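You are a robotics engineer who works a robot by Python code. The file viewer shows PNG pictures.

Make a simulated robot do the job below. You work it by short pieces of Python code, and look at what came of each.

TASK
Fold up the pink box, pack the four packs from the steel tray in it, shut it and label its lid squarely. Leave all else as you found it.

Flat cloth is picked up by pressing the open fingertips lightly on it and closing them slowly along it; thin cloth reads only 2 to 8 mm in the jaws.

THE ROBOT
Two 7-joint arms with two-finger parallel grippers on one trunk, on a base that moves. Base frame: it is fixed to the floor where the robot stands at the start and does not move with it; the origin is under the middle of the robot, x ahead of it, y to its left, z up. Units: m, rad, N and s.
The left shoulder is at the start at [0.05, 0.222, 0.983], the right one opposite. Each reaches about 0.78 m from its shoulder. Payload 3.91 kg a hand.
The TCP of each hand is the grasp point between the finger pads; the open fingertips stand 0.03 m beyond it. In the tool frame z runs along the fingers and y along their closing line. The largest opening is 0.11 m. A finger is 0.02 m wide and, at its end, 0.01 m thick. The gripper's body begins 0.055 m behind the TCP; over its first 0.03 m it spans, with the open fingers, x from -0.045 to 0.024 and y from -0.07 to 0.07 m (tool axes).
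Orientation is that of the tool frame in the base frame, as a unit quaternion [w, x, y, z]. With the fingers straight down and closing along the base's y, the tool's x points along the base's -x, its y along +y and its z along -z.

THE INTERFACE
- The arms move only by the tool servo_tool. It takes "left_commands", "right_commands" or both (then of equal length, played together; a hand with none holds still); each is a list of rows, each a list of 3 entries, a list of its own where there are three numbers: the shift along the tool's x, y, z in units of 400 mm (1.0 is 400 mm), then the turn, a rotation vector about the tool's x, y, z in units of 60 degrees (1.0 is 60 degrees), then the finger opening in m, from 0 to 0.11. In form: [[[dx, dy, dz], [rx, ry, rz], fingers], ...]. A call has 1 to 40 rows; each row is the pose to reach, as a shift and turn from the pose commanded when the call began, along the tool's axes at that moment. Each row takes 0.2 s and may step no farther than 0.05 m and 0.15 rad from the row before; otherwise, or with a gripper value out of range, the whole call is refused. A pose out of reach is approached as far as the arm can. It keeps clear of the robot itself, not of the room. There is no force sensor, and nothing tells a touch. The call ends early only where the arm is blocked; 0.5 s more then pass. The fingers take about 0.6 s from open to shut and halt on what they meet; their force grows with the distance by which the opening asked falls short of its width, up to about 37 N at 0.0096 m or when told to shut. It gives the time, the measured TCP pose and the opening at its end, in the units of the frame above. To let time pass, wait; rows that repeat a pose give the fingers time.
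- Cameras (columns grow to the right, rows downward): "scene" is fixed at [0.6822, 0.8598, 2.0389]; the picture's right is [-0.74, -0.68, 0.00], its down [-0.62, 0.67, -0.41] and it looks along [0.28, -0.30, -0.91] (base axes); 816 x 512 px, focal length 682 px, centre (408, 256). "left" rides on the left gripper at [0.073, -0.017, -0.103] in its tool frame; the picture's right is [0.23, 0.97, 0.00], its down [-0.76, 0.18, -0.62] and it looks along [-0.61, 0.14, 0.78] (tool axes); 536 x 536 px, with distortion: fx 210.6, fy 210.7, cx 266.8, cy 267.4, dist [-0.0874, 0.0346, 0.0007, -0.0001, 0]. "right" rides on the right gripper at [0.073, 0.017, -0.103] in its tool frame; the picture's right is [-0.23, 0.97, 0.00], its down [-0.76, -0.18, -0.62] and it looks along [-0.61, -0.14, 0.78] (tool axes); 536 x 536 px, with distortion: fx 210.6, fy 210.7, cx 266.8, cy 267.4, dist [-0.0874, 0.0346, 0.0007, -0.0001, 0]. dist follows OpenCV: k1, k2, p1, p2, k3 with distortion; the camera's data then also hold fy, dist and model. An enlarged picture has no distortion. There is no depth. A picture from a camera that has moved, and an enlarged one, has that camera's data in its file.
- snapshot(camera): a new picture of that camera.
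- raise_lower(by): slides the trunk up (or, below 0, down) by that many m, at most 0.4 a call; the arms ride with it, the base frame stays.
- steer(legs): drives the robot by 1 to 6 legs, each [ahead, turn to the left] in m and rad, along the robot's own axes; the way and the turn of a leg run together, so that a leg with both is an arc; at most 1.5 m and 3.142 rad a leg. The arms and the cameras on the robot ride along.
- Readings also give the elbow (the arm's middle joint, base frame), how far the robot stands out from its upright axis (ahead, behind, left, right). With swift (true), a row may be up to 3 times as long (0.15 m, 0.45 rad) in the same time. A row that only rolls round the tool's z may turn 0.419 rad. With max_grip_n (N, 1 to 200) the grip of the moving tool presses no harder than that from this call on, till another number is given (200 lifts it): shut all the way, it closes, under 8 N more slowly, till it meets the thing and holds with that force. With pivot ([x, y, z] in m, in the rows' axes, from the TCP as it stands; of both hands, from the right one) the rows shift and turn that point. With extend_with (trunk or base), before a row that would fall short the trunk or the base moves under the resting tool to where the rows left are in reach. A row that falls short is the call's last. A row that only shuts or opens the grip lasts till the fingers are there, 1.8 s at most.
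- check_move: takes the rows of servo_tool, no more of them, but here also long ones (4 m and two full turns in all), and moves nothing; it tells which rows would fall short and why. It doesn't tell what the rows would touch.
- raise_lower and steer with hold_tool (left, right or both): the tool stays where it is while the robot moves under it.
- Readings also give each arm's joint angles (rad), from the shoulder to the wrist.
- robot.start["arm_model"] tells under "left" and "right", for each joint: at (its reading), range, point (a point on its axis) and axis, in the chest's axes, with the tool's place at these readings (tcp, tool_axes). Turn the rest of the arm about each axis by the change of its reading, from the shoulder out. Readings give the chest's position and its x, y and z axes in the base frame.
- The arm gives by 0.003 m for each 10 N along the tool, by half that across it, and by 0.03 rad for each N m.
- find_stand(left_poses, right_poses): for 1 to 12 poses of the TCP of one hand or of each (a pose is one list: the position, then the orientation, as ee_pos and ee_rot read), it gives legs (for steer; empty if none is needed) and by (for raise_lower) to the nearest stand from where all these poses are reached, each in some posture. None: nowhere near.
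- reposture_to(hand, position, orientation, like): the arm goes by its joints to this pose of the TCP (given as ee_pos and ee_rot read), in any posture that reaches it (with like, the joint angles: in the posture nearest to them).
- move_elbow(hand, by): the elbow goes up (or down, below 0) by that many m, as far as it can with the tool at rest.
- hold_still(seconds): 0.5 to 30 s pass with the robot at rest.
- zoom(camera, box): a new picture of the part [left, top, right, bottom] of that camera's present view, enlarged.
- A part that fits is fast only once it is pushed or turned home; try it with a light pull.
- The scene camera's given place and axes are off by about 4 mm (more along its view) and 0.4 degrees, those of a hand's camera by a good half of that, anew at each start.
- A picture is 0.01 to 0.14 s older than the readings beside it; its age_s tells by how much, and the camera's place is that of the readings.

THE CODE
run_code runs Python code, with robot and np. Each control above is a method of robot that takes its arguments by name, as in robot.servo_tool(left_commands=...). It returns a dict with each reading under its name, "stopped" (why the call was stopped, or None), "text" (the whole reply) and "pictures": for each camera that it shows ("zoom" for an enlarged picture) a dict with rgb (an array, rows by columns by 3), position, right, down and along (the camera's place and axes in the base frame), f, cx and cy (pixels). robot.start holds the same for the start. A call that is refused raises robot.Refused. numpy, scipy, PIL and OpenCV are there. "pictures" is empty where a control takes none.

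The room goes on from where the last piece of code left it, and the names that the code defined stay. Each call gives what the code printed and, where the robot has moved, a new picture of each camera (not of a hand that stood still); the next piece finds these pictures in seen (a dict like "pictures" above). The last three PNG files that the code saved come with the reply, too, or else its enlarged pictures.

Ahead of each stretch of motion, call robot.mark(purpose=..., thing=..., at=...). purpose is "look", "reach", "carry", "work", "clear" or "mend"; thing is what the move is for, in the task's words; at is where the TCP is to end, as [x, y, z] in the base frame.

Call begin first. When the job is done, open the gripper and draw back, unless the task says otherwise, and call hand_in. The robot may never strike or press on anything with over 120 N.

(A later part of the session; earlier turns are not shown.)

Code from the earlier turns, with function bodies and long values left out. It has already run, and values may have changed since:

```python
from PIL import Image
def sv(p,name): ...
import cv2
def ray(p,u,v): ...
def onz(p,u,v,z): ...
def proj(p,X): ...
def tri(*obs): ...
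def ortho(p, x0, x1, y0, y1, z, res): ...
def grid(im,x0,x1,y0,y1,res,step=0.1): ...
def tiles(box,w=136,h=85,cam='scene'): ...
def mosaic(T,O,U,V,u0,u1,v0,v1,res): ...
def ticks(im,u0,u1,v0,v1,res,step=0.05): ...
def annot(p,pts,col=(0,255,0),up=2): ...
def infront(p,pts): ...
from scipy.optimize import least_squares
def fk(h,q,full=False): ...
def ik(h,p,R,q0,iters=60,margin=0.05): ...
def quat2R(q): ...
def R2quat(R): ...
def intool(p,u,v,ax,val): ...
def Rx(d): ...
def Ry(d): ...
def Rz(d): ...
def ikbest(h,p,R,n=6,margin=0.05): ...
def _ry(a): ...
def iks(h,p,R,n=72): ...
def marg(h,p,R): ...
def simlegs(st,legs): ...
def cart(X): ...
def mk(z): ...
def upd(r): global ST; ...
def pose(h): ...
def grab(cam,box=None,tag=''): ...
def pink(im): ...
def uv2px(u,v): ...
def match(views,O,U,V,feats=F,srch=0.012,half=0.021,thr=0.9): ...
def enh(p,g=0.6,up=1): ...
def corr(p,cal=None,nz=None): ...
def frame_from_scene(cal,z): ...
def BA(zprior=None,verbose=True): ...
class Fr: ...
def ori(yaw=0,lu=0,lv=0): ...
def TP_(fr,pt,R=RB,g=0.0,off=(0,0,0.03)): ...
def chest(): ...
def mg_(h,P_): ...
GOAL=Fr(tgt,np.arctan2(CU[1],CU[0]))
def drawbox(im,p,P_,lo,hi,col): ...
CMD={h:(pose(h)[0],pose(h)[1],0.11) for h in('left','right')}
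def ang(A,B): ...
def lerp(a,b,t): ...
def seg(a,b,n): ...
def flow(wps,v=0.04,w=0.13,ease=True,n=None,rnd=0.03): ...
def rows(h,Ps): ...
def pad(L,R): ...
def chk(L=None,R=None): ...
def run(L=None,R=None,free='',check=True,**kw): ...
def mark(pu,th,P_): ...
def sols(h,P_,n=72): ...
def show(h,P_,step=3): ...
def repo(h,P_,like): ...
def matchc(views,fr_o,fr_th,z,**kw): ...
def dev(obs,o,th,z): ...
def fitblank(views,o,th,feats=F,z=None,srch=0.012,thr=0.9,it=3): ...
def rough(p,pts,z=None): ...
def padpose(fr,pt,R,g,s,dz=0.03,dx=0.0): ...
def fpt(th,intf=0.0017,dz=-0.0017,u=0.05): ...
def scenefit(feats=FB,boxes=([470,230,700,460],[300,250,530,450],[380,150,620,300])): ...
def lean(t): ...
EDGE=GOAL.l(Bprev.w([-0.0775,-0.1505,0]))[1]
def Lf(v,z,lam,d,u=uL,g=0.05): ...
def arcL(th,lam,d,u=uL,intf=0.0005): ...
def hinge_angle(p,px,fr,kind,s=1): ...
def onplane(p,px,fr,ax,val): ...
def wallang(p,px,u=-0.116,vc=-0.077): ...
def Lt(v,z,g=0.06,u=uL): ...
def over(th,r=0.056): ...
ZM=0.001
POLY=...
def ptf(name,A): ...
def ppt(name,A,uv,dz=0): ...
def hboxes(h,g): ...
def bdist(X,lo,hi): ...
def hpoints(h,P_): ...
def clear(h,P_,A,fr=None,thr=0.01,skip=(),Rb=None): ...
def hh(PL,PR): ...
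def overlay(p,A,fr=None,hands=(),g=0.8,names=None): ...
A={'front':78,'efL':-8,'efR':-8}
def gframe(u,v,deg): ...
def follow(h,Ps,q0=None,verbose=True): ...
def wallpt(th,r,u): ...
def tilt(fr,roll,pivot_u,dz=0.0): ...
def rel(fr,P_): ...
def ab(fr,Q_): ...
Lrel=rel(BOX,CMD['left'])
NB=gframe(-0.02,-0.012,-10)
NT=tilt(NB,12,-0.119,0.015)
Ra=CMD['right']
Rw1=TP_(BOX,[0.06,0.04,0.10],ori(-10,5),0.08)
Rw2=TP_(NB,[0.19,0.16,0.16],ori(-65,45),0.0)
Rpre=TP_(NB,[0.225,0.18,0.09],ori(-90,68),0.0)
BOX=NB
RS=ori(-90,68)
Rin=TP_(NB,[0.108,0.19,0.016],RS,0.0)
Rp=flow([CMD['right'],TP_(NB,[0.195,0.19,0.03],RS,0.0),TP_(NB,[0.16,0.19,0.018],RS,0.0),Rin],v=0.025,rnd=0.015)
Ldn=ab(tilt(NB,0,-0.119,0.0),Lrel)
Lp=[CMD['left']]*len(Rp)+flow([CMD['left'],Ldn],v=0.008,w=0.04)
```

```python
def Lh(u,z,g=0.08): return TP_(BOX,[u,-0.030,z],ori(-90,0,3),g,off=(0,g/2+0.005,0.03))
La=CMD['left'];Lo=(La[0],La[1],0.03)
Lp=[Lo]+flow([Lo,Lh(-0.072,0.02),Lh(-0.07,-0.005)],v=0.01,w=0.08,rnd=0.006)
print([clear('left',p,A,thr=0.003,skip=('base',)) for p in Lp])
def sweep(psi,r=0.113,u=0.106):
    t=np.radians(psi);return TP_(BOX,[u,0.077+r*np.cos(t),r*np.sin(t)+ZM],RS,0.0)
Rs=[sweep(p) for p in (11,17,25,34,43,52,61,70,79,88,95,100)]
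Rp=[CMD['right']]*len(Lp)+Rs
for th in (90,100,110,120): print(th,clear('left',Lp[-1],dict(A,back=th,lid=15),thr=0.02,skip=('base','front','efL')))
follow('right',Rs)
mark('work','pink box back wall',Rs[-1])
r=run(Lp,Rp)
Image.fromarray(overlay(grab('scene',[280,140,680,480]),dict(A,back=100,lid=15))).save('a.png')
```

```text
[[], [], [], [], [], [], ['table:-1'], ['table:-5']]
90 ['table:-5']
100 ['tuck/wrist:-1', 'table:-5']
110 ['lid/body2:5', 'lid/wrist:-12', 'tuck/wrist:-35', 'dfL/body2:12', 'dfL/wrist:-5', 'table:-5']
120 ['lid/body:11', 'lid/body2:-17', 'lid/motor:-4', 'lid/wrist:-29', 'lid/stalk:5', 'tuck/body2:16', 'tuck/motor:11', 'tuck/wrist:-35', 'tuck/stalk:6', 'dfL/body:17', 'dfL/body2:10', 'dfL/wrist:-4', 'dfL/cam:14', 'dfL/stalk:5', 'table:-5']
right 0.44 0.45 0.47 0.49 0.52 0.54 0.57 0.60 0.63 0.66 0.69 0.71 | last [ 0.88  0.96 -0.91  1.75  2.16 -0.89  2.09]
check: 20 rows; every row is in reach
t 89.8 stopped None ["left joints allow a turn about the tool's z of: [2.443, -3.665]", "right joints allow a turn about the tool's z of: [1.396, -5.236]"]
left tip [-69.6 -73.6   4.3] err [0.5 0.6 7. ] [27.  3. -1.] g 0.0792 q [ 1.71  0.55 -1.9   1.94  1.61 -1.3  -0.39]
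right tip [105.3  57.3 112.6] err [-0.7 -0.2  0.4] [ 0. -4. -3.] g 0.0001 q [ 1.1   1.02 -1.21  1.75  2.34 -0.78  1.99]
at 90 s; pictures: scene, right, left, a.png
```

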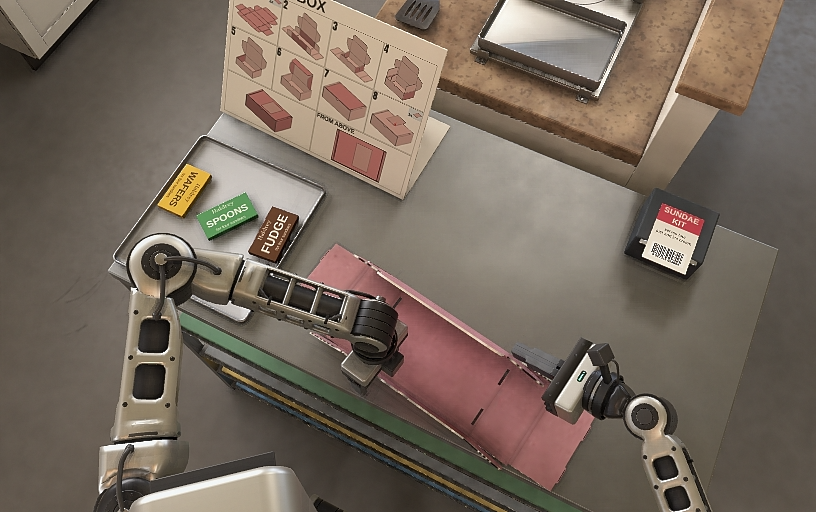

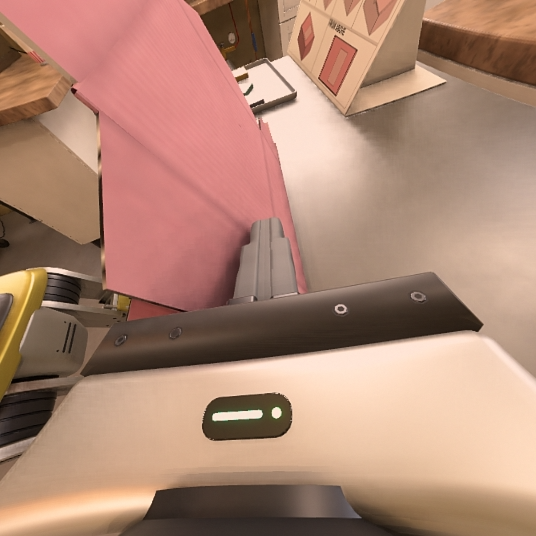

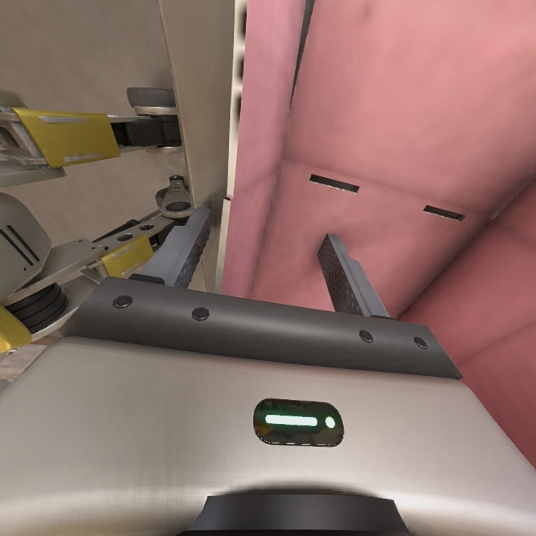

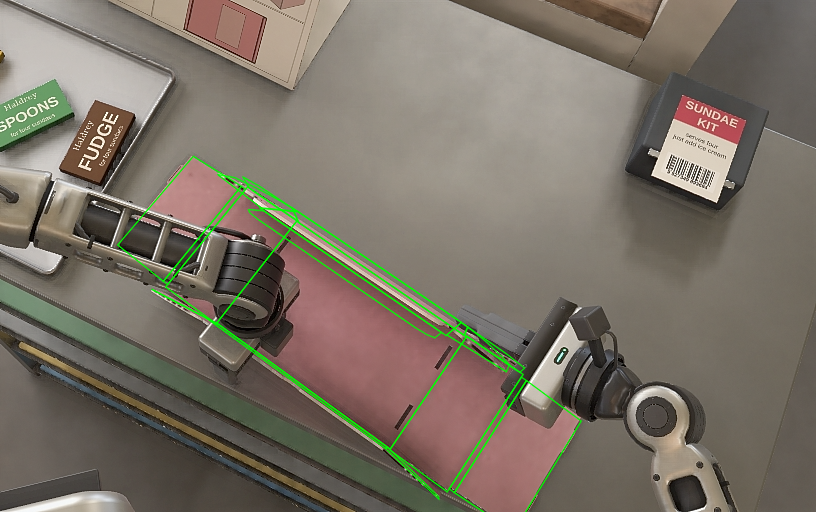

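```python
def push(th,lam,s,u):
    t,l=np.radians(th),np.radians(lam)
    c=np.array([0.077+0.073*np.cos(t),ZM+0.073*np.sin(t)])+s*np.array([np.cos(l),np.sin(l)])+0.0015*np.array([np.sin(l),-np.cos(l)])
    return TP_(BOX,[u,c[0],c[1]],RS,0.0,off=(-0.01,-0.0105,0.03))
print(BOX.l(CMD['right'][0]+CMD['right'][1]@[-0.01,-0.0105,0.03]))
Rp=[push(108,112,0.027,0.100),push(113,113,0.023,0.098),push(118,114,0.020,0.096)]
Rp+=[push(118+i*1.0,115+i*1.5,0.020-0.0003*i,0.096) for i in range(1,9)]
Rp+=[push(130,135,0.017,0.095),push(134,139,0.017,0.095),push(138,143,0.017,0.095),push(141,146,0.017,0.095)]
Rp+=[Rp[-1]]*2
La=CMD['left']
Lend=TP_(BOX,[-0.27,-0.075,0.06],ori(-90,0,0),0.08)
Lp=[La]*2+flow([La,Lh(-0.072,0.014),Lh(-0.20,0.02),Lend],v=0.035,rnd=0.008)
print(len(Lp),len(Rp))
for i,(a,b) in enumerate(zip(*pad(Lp,Rp))):
    th=[108,113,118,119,120,121,122,123,124,125,126,130,134,138,141,141,141][min(i,16)]
    print(i,th,clear('left',a,dict(A,back=th,lid=4),thr=0.003,skip=('base',))[:4],clear('right',b,dict(A,back=th,lid=4),thr=0.003))
follow('left',Lp);follow('right',Rp);chk(Lp,Rp)
```

```text
[0.10974607 0.04687776 0.10301144]
10 17
0 108 ['tuck/wrist:-2', 'table:-5'] ['lid/tip-:2', 'dfR/tip-:2', 'dfR/fin-:-1', 'dfR/body:-6']
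1 113 ['lid/wrist:2', 'tuck/wrist:-18', 'table:-5'] ['lid/tip-:2', 'dfR/fin-:1', 'dfR/body:-6']
2 118 ['lid/body2:-6', 'lid/wrist:-13', 'tuck/wrist:-41', 'dfL/wrist:-7'] ['dfR/body:-7']
3 119 ['lid/body2:-10', 'lid/wrist:-16', 'tuck/wrist:-41', 'dfL/body2:-11'] ['dfR/body:-6']
4 120 ['lid/body2:0', 'lid/wrist:-15', 'tuck/wrist:-10', 'dfL/body2:-14'] ['dfR/body:-6']
5 121 ['dfL/body2:-16', 'dfL/motor:1', 'dfL/wrist:-10'] ['dfR/body:-6']
6 122 ['dfL/body2:0', 'dfL/wrist:1'] ['dfR/body:-5']
7 123 [] ['dfR/body:-5']
8 124 [] ['dfR/body:-4']
9 125 [] ['lid/tip-:3', 'dfR/body:-4']
10 126 [] ['lid/tip-:3', 'dfR/body:-4']
11 130 [] ['lid/tip-:2', 'dfR/body:-3']
12 134 [] ['lid/tip-:2', 'dfR/body:-2']
13 138 [] ['lid/tip-:2', 'dfR/body:0']
14 141 [] ['lid/tip-:2', 'dfR/body:1']
15 141 [] ['lid/tip-:2', 'dfR/body:1']
16 141 [] ['lid/tip-:2', 'dfR/body:1']
left 0.59 0.59 0.58 0.56 0.56 0.56 0.57 0.54 0.51 0.52 | last [ 1.81  1.11 -1.83  1.9   1.65 -1.49 -0.97]
right 0.57 0.58 0.60 0.60 0.60 0.61 0.61 0.61 0.61 0.62 0.62 0.63 0.64 0.65 0.64 0.64 0.64 | last [ 0.87  1.02 -1.11  1.87  2.2  -0.69  2.  ]
check: 17 rows; every row is in reach
at 90 s; pictures: scene
```

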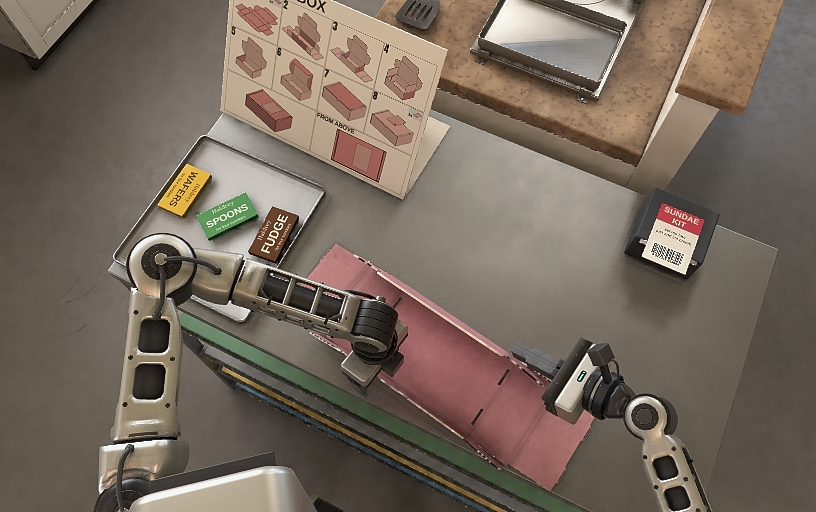

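```python
def push(th,lam,s,u,gam=12):
    t,l=np.radians(th),np.radians(lam)
    c=np.array([0.077+0.073*np.cos(t),ZM+0.073*np.sin(t)])+s*np.array([np.cos(l),np.sin(l)])+0.0015*np.array([np.sin(l),-np.cos(l)])
    return TP_(BOX,[u,c[0],c[1]],ori(-90,90-gam),0.0,off=(-0.01,-0.0105,0.03))
Rp=[push(108,112,0.027,0.106,18),push(113,113,0.023,0.103,14),push(117,114,0.020,0.101)]
Rp+=[push(117+i*1.0,115+i*1.5,0.020-0.0003*i,0.101) for i in range(1,8)]
Rp+=[push(129,134,0.017,0.100),push(134,139,0.017,0.100),push(138,143,0.017,0.100),push(141,146,0.017,0.100)]
Rp+=[Rp[-1]]*2
print([clear('right',b,dict(A,back=th,lid=4),thr=0.001) for b,th in zip(Rp,[108,113,117,118,119,120,121,122,123,124,129,134,138,141])])
mark('work','pink box back wall',Rp[-1])
r=run(Lp,Rp,free='l')
Image.fromarray(overlay(grab('scene',[280,200,680,512]),dict(A,back=138,lid=8))).save('a.png');Image.fromarray(overlay(grab('left'),dict(A,back=138,lid=8))).save('b.png')
```

```text
[['lid/tip-:0', 'dfR/tip-:0', 'dfR/fin-:-1'], ['dfR/fin-:0'], ['dfR/fin-:1'], ['dfR/fin-:0'], ['dfR/fin-:0'], ['dfR/fin-:0'], ['dfR/fin-:-0'], ['dfR/fin-:-0'], ['dfR/fin-:-0'], ['dfR/fin-:-0'], ['lid/tip-:0', 'dfR/fin-:-0'], ['lid/tip-:0', 'dfR/fin-:0'], ['lid/tip-:0'], ['lid/tip-:0']]
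check: 16 rows; every row is in reach
t 93.2 stopped None ["left joints allow a turn about the tool's z of: [1.92, -4.014]", "right joints allow a turn about the tool's z of: [1.571, -5.061]"]
left tip [-268.8  -75.5   60.7] err [ 1.3 -0.5  0.7] [ 0.  2. -3.] g 0.0795 q [ 1.86  1.1  -1.9   1.91  1.67 -1.46 -0.97]
right tip [97.4 17.4 67.9] err [-0.5  0.   0.5] [ 1. -1.  4.] g 0.0001 q [ 0.75  1.02 -1.06  1.81  2.52 -0.68  1.64]
at 93 s; pictures: scene, right, left, a.png, b.png
```

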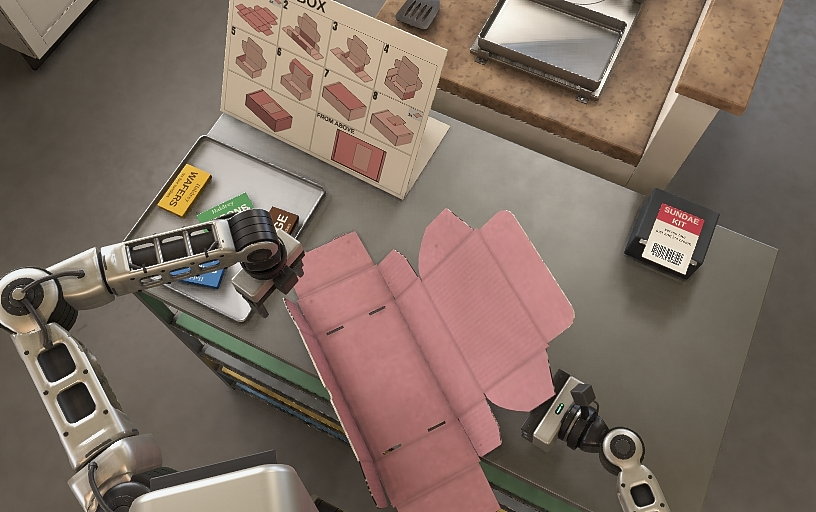

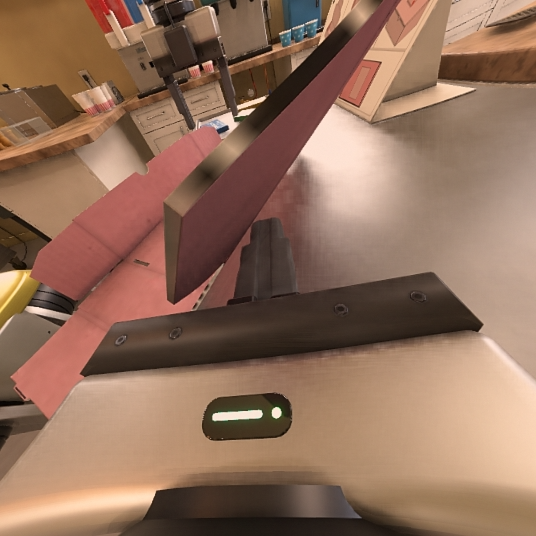

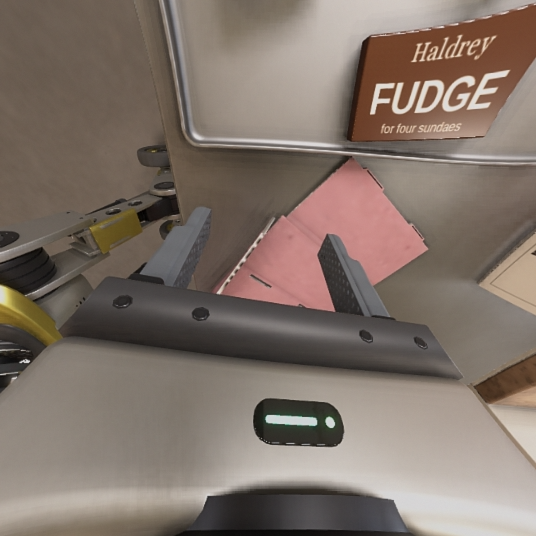

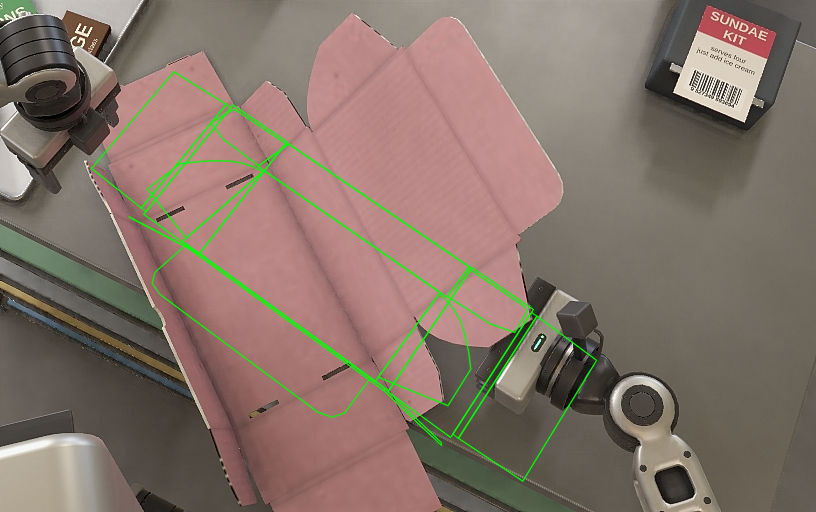

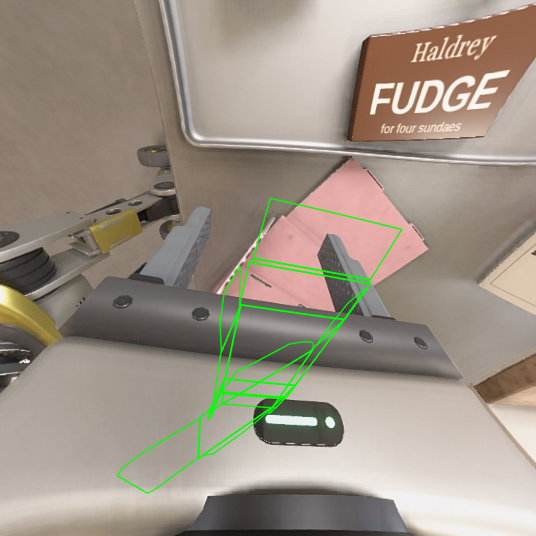

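```python
Z1=grab('scene',[270,190,590,512]);sv(Z1,'a.png')
Z2=grab('scene',[280,215,440,365]);sv(Z2,'b.png')
Z3=grab('scene',[350,370,520,512]);sv(Z3,'c.png')
```

```text
at 93 s; pictures: a.png, b.png, c.png
```

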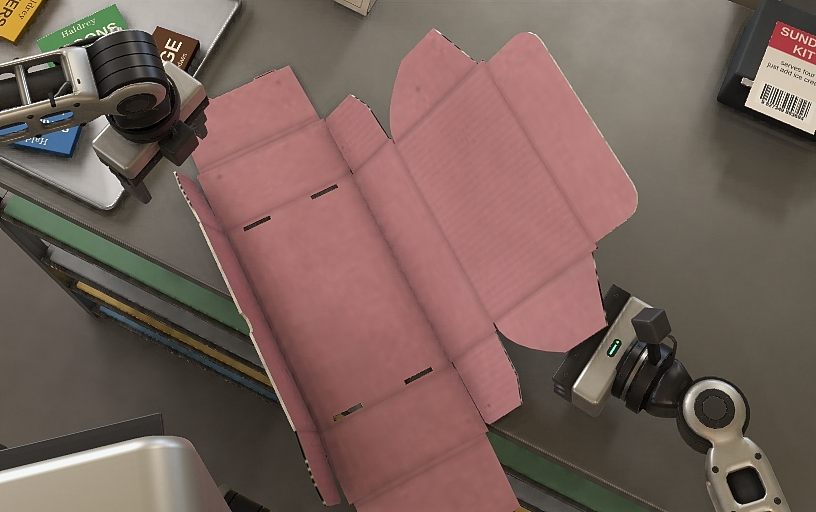

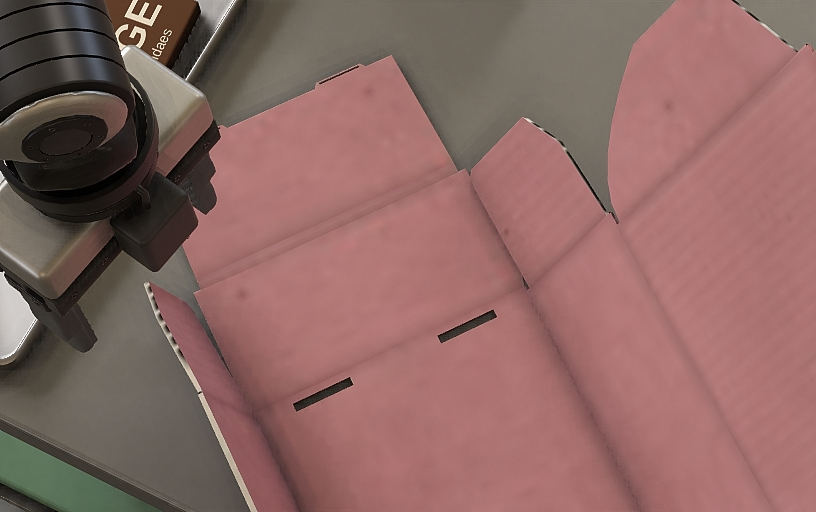

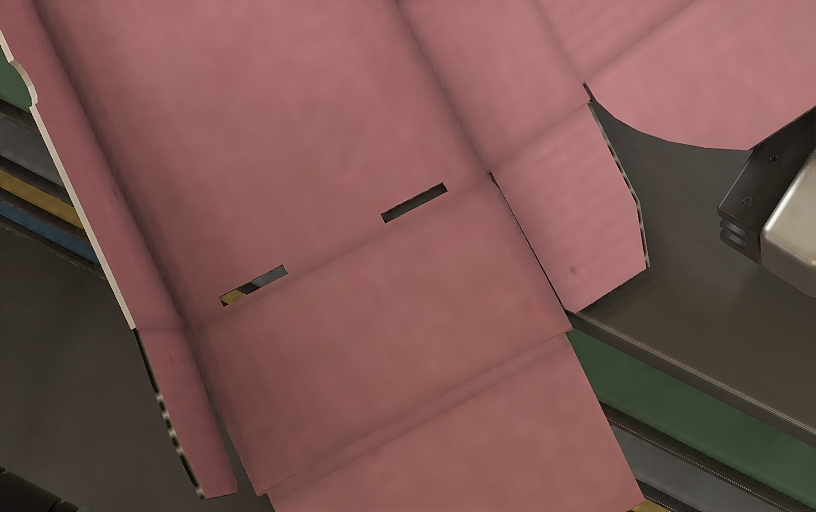

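```python
def fitpts(obs,A0,free,fr0=None,fitpose=True):
    fr0=fr0 or BOX;cs={id(o[3]):corr(o[3]) for o in obs}
    def un(x):
        f=Fr(x[:2],x[2]) if fitpose else fr0;Ax=dict(A0);Ax.update(zip(free,x[3:]));return f,Ax
    def res(x):
        f,Ax=un(x);r=[]
        for name,uv,dz,p,px in obs:
            X=f.w(ppt(name,Ax,uv,dz));o,d=ray(cs[id(p)],*px);e=(X-o)-d*((X-o)@d);r+=list(e*1000)
        r+=[(x[3+i]-A0.get(k,0))*0.01 for i,k in enumerate(free)]+list((x[:3]-[fr0.o[0],fr0.o[1],fr0.th])*0.1)
        return np.array(r)
    s=least_squares(res,[fr0.o[0],fr0.o[1],fr0.th]+[A0.get(k,0) for k in free],x_scale=[.001,.001,.01]+[1]*len(free),loss='soft_l1')
    f,Ax=un(s.x);e=np.linalg.norm(s.fun[:3*len(obs)].reshape(-1,3),axis=1)
    print('res',e.round(1),'\npose in GOAL',(GOAL.l(f.o)*1000).round(1),round(np.degrees(f.th-GOAL.th),1),{k:round(float(Ax[k]),1) for k in free})
    return f,Ax
T_=0.0015
obs=[('base',(-.1125,-.0405),T_,Z2,(323,394)),('base',(-.1125,.0405),T_,Z2,(467,326.5)),('base',(.1125,-.0405),T_,Z3,(253,285)),('base',(.1125,.0405),T_,Z3,(414,203)),
('siL',(-.271,.0712),T_,Z2,(391,55)),('soL',(-.193,-.078),T_,Z2,(194,293)),('soR',(.193,-.078),T_,Z3,(258,495)),('siR',(.271,.0712),T_,Z3,(645,503)),
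('front',(-.116,-.1505),0,Z2,(200,394)),('front',(.116,-.1505),0,Z3,(133,328)),('efL',(-.1885,-.1322),0,Z2,(148,284)),('efR',(.1885,-.1322),0,Z3,(201,497)),
('back',(-.116,.15),T_,Z2,(609,212)),('back',(.116,.15),T_,Z3,(591,101)),('ebL',(-.1885,.1322),T_,Z2,(523,119)),('ebR',(.1885,.1322),T_,Z3,(646,267)),
('lid',(-.108,.2995),T_,Z1,(483,61)),('lid',(.108,.2995),T_,Z1,(597,246)),('dfL',(-.1715,.271),T_,Z1,(433,29)),('dfR',(.1715,.271),T_,Z1,(606,327)),('tuck',(.097,.362),T_,Z1,(637,200))]
BOX,A=fitpts(obs,dict(A,back=55),['front','efL','efR','back','ebL','ebR','lid','dfL','dfR','tuck','soR'],fr0=gframe(-0.05,-0.05,-45))
def com(A):
    m=0;c=0
    for k,v in POLY.items():
        M=cv2.moments(np.float32(np.array(v)*1000));a=abs(M['m00']);m+=a;c=c+a*ppt(k,A,(M['m10']/M['m00']/1000,M['m01']/M['m00']/1000))
    return c/m
print('com',com(A).round(3),'inside edge by',GOAL.l(BOX.w(com(A)))[1]-EDGE)
print(clear('right',CMD['right'],A,thr=0.015),clear('left',CMD['left'],A,thr=0.02))
for h in CMD: print(h,(rel(BOX,CMD[h])[0]+rel(BOX,CMD[h])[1][:,2]*0.03).round(3))
Image.fromarray(overlay(Z1,A)).save('a.png')
```

```text
res [0.4 0.8 0.7 0.1 0.6 1.  1.  0.1 0.8 1.4 1.9 2.3 0.  0.  1.9 0.9 0.  2.5
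 0.6 1.4 3.4] 
pose in GOAL [-83.7 -78.6   0. ] -37.1 {'front': 74.8, 'efL': -4.8, 'efR': -7.0, 'back': 48.7, 'ebL': 1.2, 'ebR': -0.2, 'lid': 0.7, 'dfL': 3.4, 'dfR': 9.2, 'tuck': 1.0, 'soR': -3.1}
com [-0.     0.06   0.049] inside edge by 0.09637508167272668
['lid/tip+:5', 'lid/fin+:10', 'lid/tip-:-0', 'lid/fin-:7', 'dfR/tip+:9', 'dfR/fin+:10', 'dfR/tip-:1', 'dfR/fin-:1', 'dfR/body:3', 'dfR/body2:14', 'dfR/cam:14'] []
left [-0.195 -0.098  0.06 ]
right [0.09  0.152 0.067]
at 93 s; pictures: a.png
```

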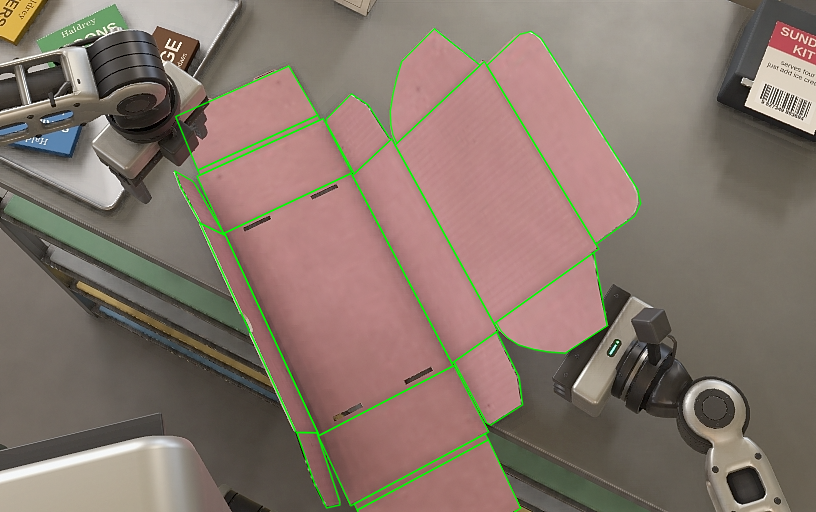

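```python
Lg=TP_(BOX,wallpt(76,0.020,-0.075),ori(-90,0,-10),0.024)
Lm=TP_(BOX,wallpt(76,0.045,-0.14),ori(-88,0,-6),0.06)
Lp=flow([CMD['left'],Lm,Lg],v=0.022,w=0.12,rnd=0.015)+[(Lg[0],Lg[1],0.0)]*3
print([clear('left',p,A,thr=0.004) for p in Lp[:-3]]);follow('left',Lp)
mark('mend','pink box',Lg)
r=run(Lp,None)
```

```text
[[], [], [], [], [], [], [], []]
left 0.58 0.52 0.47 0.42 0.35 0.29 0.24 0.22 0.22 0.22 0.22 | last [ 1.62  1.07 -1.77  2.3   1.39 -1.29 -0.97]
check: 11 rows; every row is in reach
t 96.7 stopped None ["left joints allow a turn about the tool's z of: [1.92, -4.014]"]
left tip [-74.3 -82.2  20.2] err [ 0.7 -0.4 -0.3] [ 3.  0. -7.] g 0.0026 q [ 1.77  1.05 -1.92  2.3   1.41 -1.22 -0.96]
right tip [ 89.4 151.7  68. ] err [-0.5  0.   0.6] [2. 0. 3.] g 0.0001 q [ 0.76  1.02 -1.06  1.81  2.51 -0.68  1.65]
at 97 s; pictures: scene, left
```

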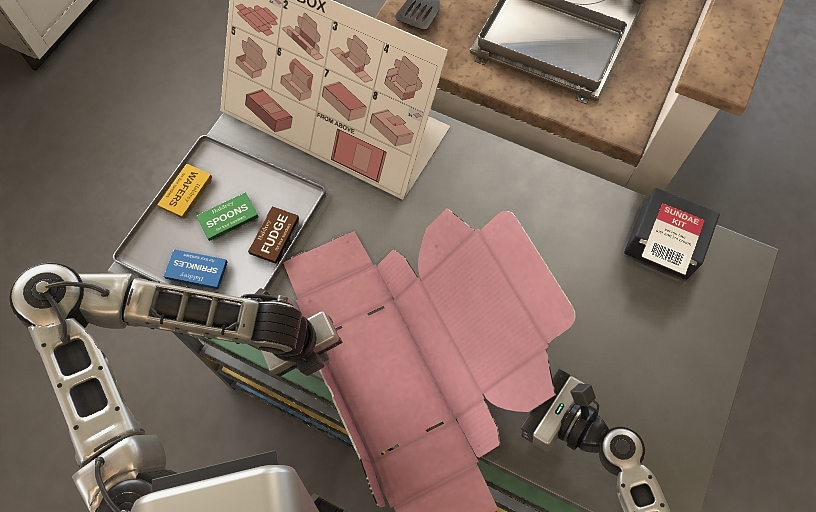

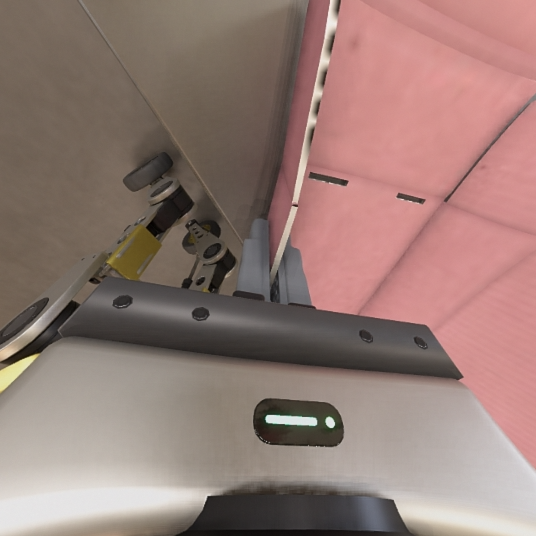

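```python
Lrel=rel(BOX,CMD['left']);Rrel=rel(BOX,CMD['right'])
NB=gframe(0.0,-0.005,-6)
mid=gframe(-0.04,-0.04,-22)
Lp=flow([CMD['left'],ab(tilt(BOX,2,-0.119,0.003),Lrel),ab(tilt(mid,4,-0.119,0.009),Lrel),ab(tilt(NB,3,-0.119,0.007),Lrel),ab(NB,Lrel)],v=0.012,w=0.055,rnd=0.004)
I=Fr([0,0],0,z=0)
Rend=TP_(I,[0.102,0.077+0.10*np.cos(np.radians(36)),0.10*np.sin(np.radians(36))],ori(-90,76),0.0)
Rp=[];n=len(Lp)
for i,a in enumerate(Lp):
    f=Fr(BOX.o,0);f.R=a[1]@Lrel[1].T;f.o=a[0]-f.R@Lrel[0]
    q=lerp(Rrel,Rend,min(1,(i+1)/(n-2)));q=(q[0]+np.array([0.004,0.004,-0.004])*np.sin(np.pi*(i+1)/n),q[1],q[2])
    Rp.append(ab(f,q));print(i,clear('right',Rp[-1],dict(A,dfR=0),fr=f,thr=0.004),end=' ')
follow('left',Lp);follow('right',Rp)
mark('mend','pink box',Lp[-1])
r=run(Lp,Rp,free='r')
BOX=NB
Image.fromarray(overlay(grab('scene',[280,170,680,512]),A)).save('a.png')
```

```text
0 ['lid/tip-:2', 'dfR/tip-:2', 'dfR/fin-:-0', 'dfR/body:-2'] 1 ['lid/tip-:3', 'dfR/tip-:3', 'dfR/fin-:1', 'dfR/body:-1'] 2 ['dfR/fin-:2', 'dfR/body:1'] 3 ['dfR/fin-:3', 'dfR/body:2'] 4 ['dfR/fin-:4', 'dfR/body:4'] 5 ['dfR/fin-:3'] 6 ['dfR/fin-:3'] 7 ['dfR/fin-:2'] 8 ['dfR/fin-:0'] 9 ['dfR/fin-:-1'] 10 ['dfR/fin-:-2'] 11 ['dfR/fin-:-3'] 12 ['dfR/tip-:3', 'dfR/fin-:-4'] left 0.23 0.24 0.25 0.25 0.26 0.28 0.29 0.30 0.32 0.33 0.36 0.38 0.39 | last [ 1.52  0.58 -1.63  2.12  1.31 -1.49 -0.12]
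right 0.39 0.39 0.43 0.47 0.51 0.54 0.57 0.59 0.62 0.65 0.68 0.67 0.64 | last [ 0.99  0.5  -0.78  0.81  2.22 -1.34  1.59]
check: 13 rows; every row is in reach
t 99.8 stopped None ["left joints allow a turn about the tool's z of: [2.967, -3.142]", "right joints allow a turn about the tool's z of: [1.571, -4.538]"]
left tip [-1.7 -0.8 19.7] err [-2.2 -1.3 -0.8] [ 6. -1. -3.] g 0.0026 q [ 1.74  0.55 -1.88  2.13  1.39 -1.29 -0.08]
right tip [ 26.  297.6  60. ] err [-2.4  0.6  1.3] [ 0. -0.  4.] g 0.0001 q [ 1.09  0.55 -1.07  0.78  2.48 -1.28  1.5 ]
at 100 s; pictures: scene, right, left, a.png
```

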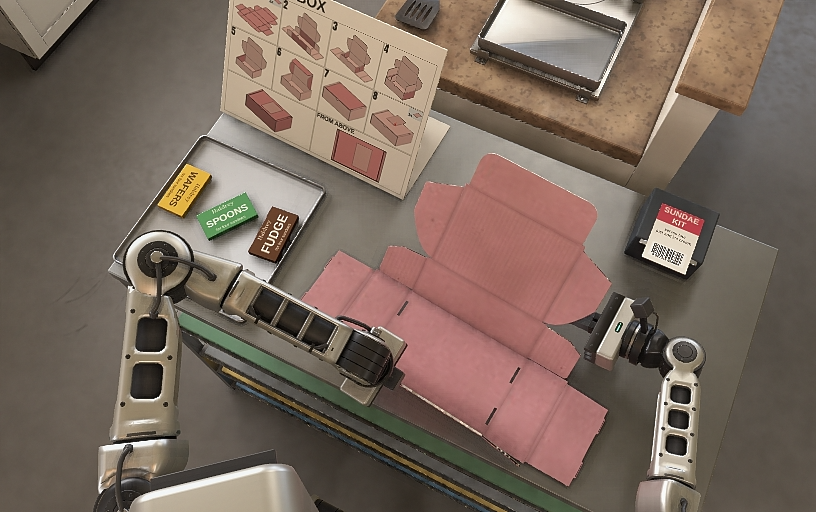

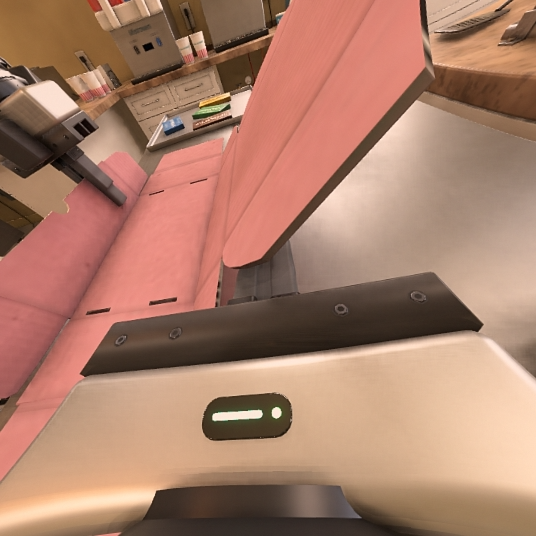

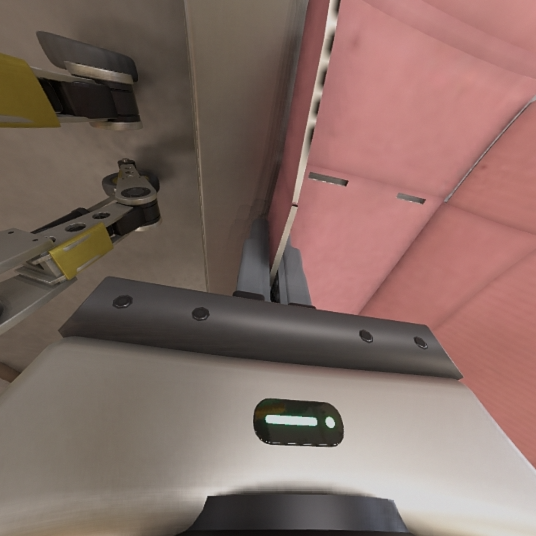

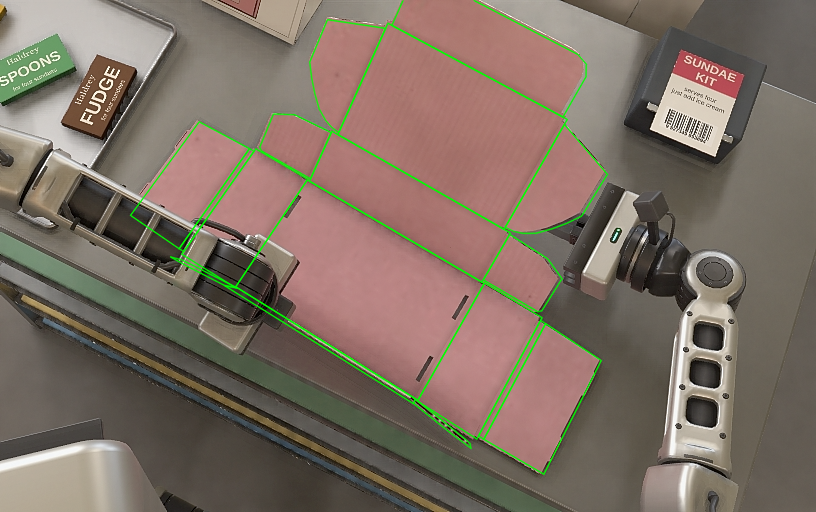

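```python
La=CMD['left'];Lo=(La[0],La[1],0.03)
Lh0=TP_(BOX,[-0.222,0.0,0.016],ori(-90,-12),0.11,off=(0.01,0,0.03));Lh1=TP_(BOX,[-0.222,0.0,-0.007],ori(-90,-12),0.11,off=(0.01,0,0.03))
Lp=[Lo]+flow([Lo,TP_(BOX,[-0.14,-0.086,0.04],ori(-90,-2,-6),0.06),TP_(BOX,[-0.22,-0.075,0.04],ori(-90,-8,0),0.07),Lh0],v=0.035,rnd=0.012)+seg(Lh0,Lh1,3)
print([clear('left',p,A,thr=0.004,skip=('siL',)) for p in Lp])
print([clear('left',Lh1,dict(A,back=t,lid=8),thr=0.015,skip=('siL',)) for t in (60,90,110,125,140)])
def sweep(psi,r=0.10,u=0.103):
    t=np.radians(psi);return TP_(BOX,[u,0.077+r*np.cos(t),r*np.sin(t)+ZM],ori(-90,77),0.0)
Rs=[sweep(p) for p in (42,52,63,74,85,95)]+[push(111,116,0.022,0.102),push(119,124,0.020,0.101),push(127,132,0.018,0.101),push(133,138,0.017,0.100),push(138,143,0.017,0.100),push(141,146,0.017,0.100)]
Rs+=[Rs[-1]]*2
Rp=[CMD['right']]*len(Lp)+Rs
mark('work','pink box back wall',Rs[-1])
r=run(Lp,Rp)
Image.fromarray(overlay(grab('scene',[280,200,680,512]),dict(A,back=138,lid=8))).save('a.png');Image.fromarray(overlay(grab('left'),dict(A,back=138,lid=8))).save('b.png')
```

```text
[[], [], [], [], [], [], [], [], [], [], ['spL/tip+:3', 'spL/tip-:3', 'table:1'], ['spL/tip+:2', 'spL/tip-:2', 'table:-7']]
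[['soL/tip+:9', 'soL/tip-:9', 'spL/tip+:2', 'spL/tip-:2', 'table:-7'], ['soL/tip+:9', 'soL/tip-:9', 'spL/tip+:2', 'spL/tip-:2', 'table:-7'], ['soL/tip+:9', 'soL/tip-:9', 'spL/tip+:2', 'spL/tip-:2', 'table:-7'], ['soL/tip+:9', 'soL/tip-:9', 'spL/tip+:2', 'spL/tip-:2', 'table:-7'], ['ebL/tip+:14', 'soL/tip+:9', 'soL/tip-:9', 'spL/tip+:2', 'spL/tip-:2', 'table:-7']]
check: 26 rows; every row is in reach
t 105.3 stopped None ["left joints allow a turn about the tool's z of: [1.92, -4.189]", "right joints allow a turn about the tool's z of: [1.571, -4.887]"]
left tip [-213.3    1.7    4.5] err [-0.9  1.7  9.5] [  1.   4. -12.] g 0.1098 q [ 1.63  0.84 -1.84  1.62  1.78 -1.23 -0.97]
right tip [96.2 16.5 70.5] err [-1.6 -1.1  2.8] [ 2.  9. -2.] g 0.0001 q [ 0.74  0.98 -0.98  1.67  2.52 -0.87  1.62]
at 105 s; pictures: scene, right, left, a.png, b.png
```

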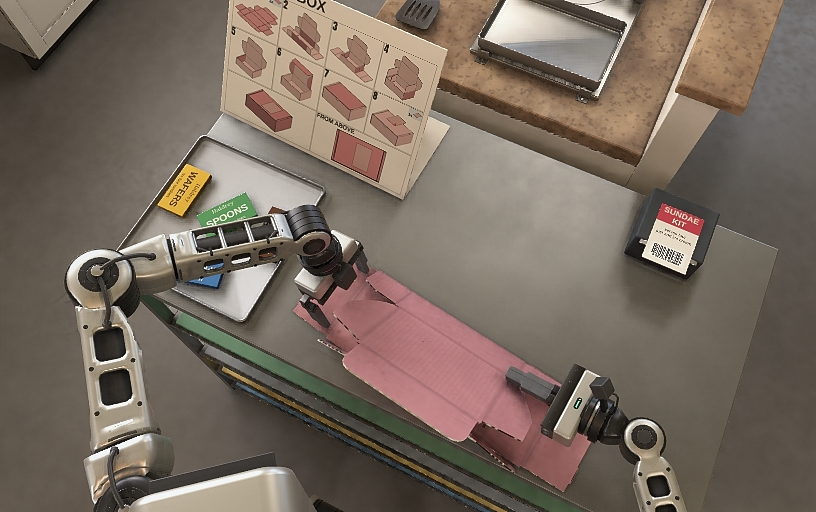

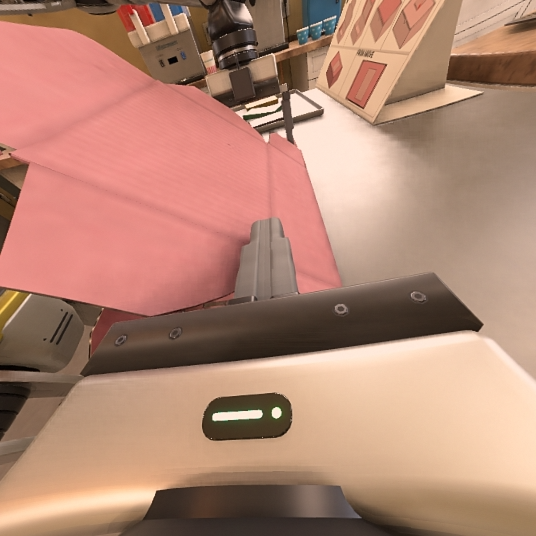

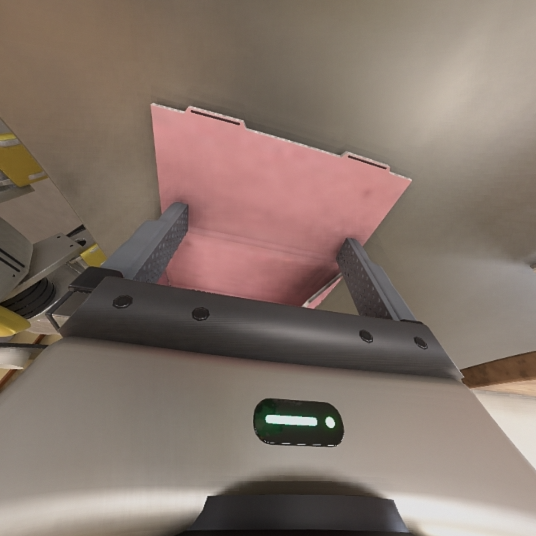

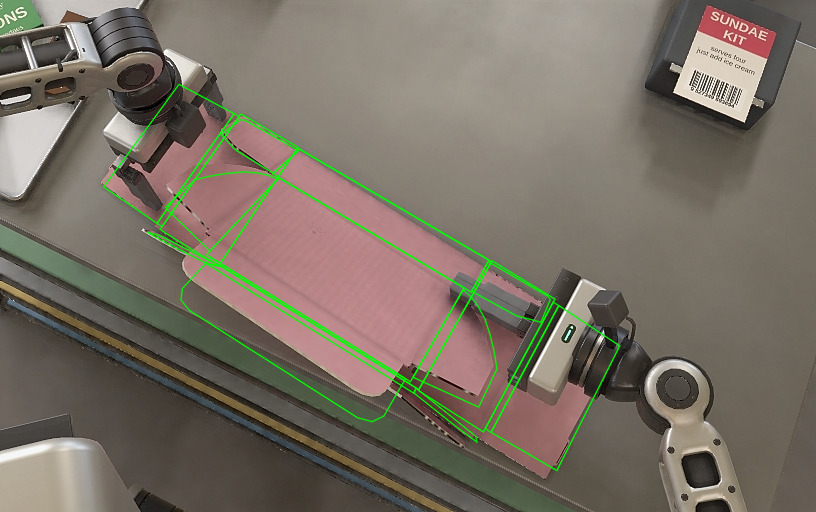

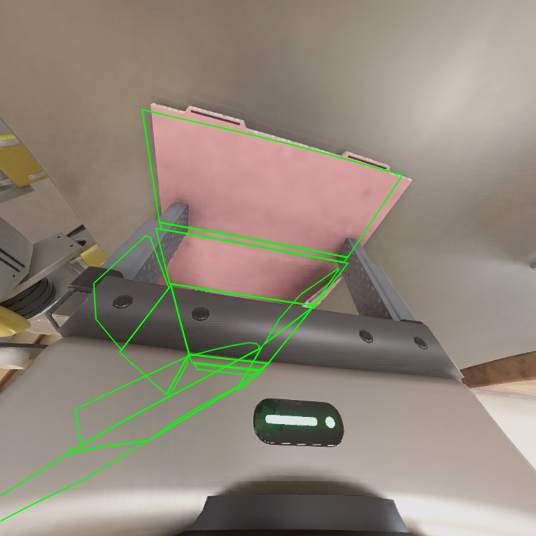

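```python
Z1=grab('scene',[470,340,610,500]);sv(Z1,'a.png');Z2=grab('scene',[285,250,425,380]);sv(Z2,'b.png');Z3=grab('right',[150,100,400,320]);sv(Z3,'c.png')
```

```text
at 105 s; pictures: a.png, b.png, c.png
```

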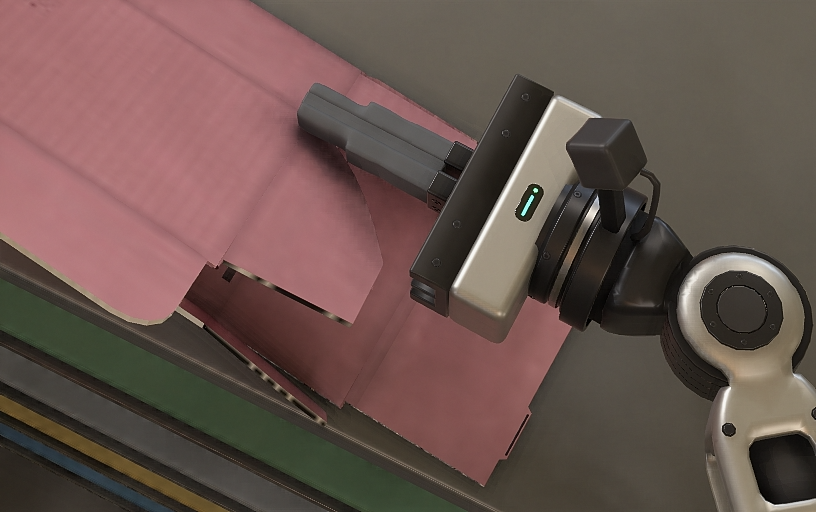

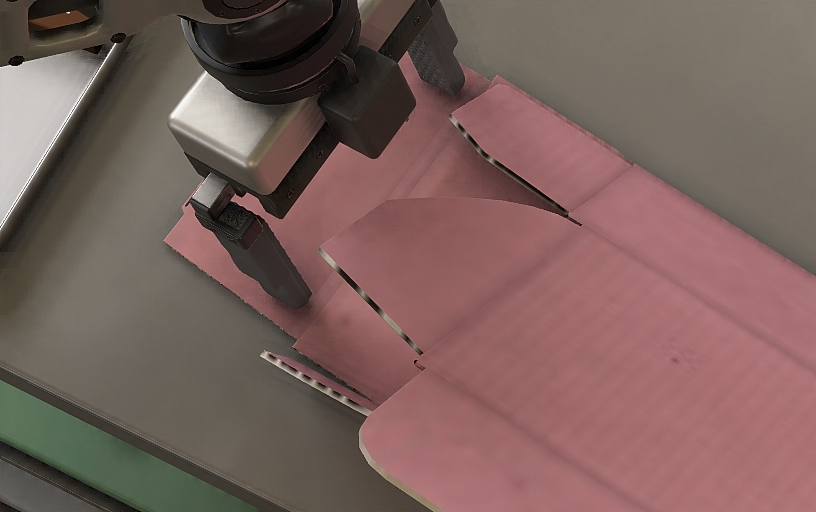

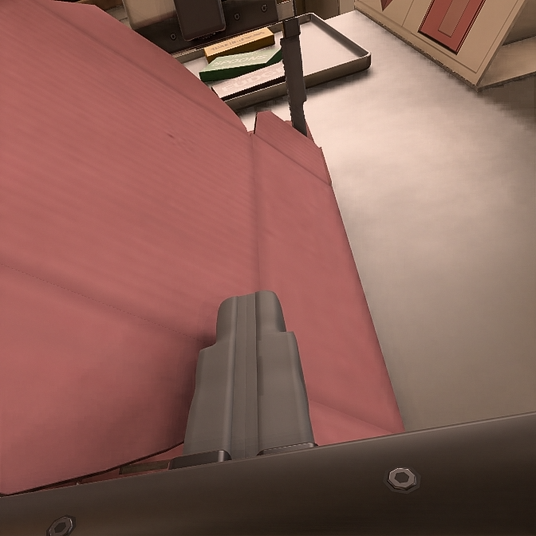

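```python
obs=[('siR',(.271,-.0712),T_,Z1,(485,484)),('soR',(.193,-.078),T_,Z1,(342,406)),('siL',(-.271,-.0712),T_,Z2,(164,240)),('soL',(-.193,-.078),T_,Z2,(294,346)),('soL',(-.193,.078),T_,Z2,(497,76)),
('back',(-.116,.15),-T_,Z2,(567,213)),('ebL',(-.1885,.1322),0,Z2,(452,117)),('lid',(-.108,.2995),-T_,Z2,(415,360)),('lid',(.108,.2995),-T_,Z1,(217,267)),('dfL',(-.1715,.271),-T_,Z2,(321,248)),('dfR',(.1715,.271),-T_,Z1,(352,321)),
('front',(.116,-.1505),0,Z1,(203,326)),('efR',(.1885,-.1322),0,Z1,(326,424)),('efL',(-.1885,-.1322),0,Z2,(262,354))]
BOX,A=fitpts(obs,dict(A,back=135),['front','efL','efR','back','ebL','lid','dfL','dfR'])
```

```text
res [1.  0.2 1.3 0.9 1.7 0.6 1.8 1.5 1.1 0.1 1.6 1.1 0.6 0.7] 
pose in GOAL [ -4.3 -10.    0. ] -7.6 {'front': 74.3, 'efL': -5.0, 'efR': -6.4, 'back': 136.6, 'ebL': -0.8, 'lid': 1.3, 'dfL': 0.1, 'dfR': 4.9}
at 105 s; pictures: none, as the robot has not moved
```

```python
def earpose(name,A_,phi,r=0.05,hgt=0.035,gap=0.0,gam=20,yawo=0):
    s=1 if name[-1]=='R' else -1;f=1 if name[1]=='b' else -1
    Ax=dict(A_);Ax[name]=phi;t=np.radians(phi)
    d=0.0105*(abs(np.cos(t))+abs(np.sin(t)))+0.0015+gap
    c=ppt(name,Ax,(s*(0.116+r),f*(0.077+hgt)),-d)
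    return TP_(BOX,c,Rz(yawo)@ori(-90*s,s*(90-gam)),0.0,off=(0,0,0.0195))
A['back']=75;A['dfR']=4
back=[push(130,133,0.018,0.101),push(118,120,0.020,0.102),sweep(98),sweep(84),sweep(70,u=0.108),sweep(58,u=0.118)]
e0=earpose('ebR',A,0,gap=0.008)
Rp=back+flow([back[-1],e0],v=0.03,ease=False)
phis=[8,25,42,59,76,93,110,126,140]
Rp+=[earpose('ebR',dict(A,back=75+6*np.sin(np.radians(2*p))*(p<90)),p) for p in phis]
print([clear('right',p,A,thr=0.003) for p in Rp[5:-9]])
print([clear('right',p,dict(A,ebR=f),thr=0.004,skip=('ebR',)) for p,f in zip(Rp[-9:],phis)],[clear('right',p,dict(A,ebR=f),thr=0.0) for p,f in zip(Rp[-9:],phis)])
follow('right',Rp)
mark('work','pink box back right ear',Rp[-1])
r=run(None,Rp+[Rp[-1]])
Image.fromarray(overlay(grab('scene',[440,310,620,490]),dict(A,ebR=140))).save('a.png');Image.fromarray(overlay(grab('right'),dict(A,ebR=140))).save('b.png')
```

```text
[[], [], ['ebR/fin-:1'], ['ebR/fin-:-3']]
[[], [], [], [], [], [], [], [], ['dfR/body:3']] [['ebR/tip-:-2', 'ebR/fin-:-6'], ['ebR/tip-:-2', 'ebR/fin-:-1'], ['ebR/tip-:-2'], ['ebR/tip-:-2'], ['ebR/tip-:-2'], ['ebR/tip+:-0', 'ebR/tip-:-1'], ['ebR/tip+:-1'], [], []]
right 0.37 0.41 0.47 0.49 0.50 0.51 0.54 0.57 0.61 0.62 0.64 0.66 0.70 0.74 0.78 0.81 0.84 0.85 | last [ 0.6   0.77 -0.69  1.63  2.01 -1.    1.95]
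check: 19 rows; every row is in reach
t 109.4 stopped None ["right joints allow a turn about the tool's z of: [1.571, -5.061]"]
left tip [-2.136e+02  2.000e-01  5.000e+00] err [-4.5  0.7 10. ] [-0. 16.  2.] g 0.1099 q [ 1.64  0.85 -1.84  1.62  1.77 -1.23 -0.96]
right tip [87.6 43.8 45.7] err [9.3 0.8 3. ] [ 6. -1.  2.] g 0.0001 q [ 0.86  0.93 -1.1   1.63  2.33 -0.83  1.78]
at 109 s; pictures: scene, right, left, a.png, b.png
```

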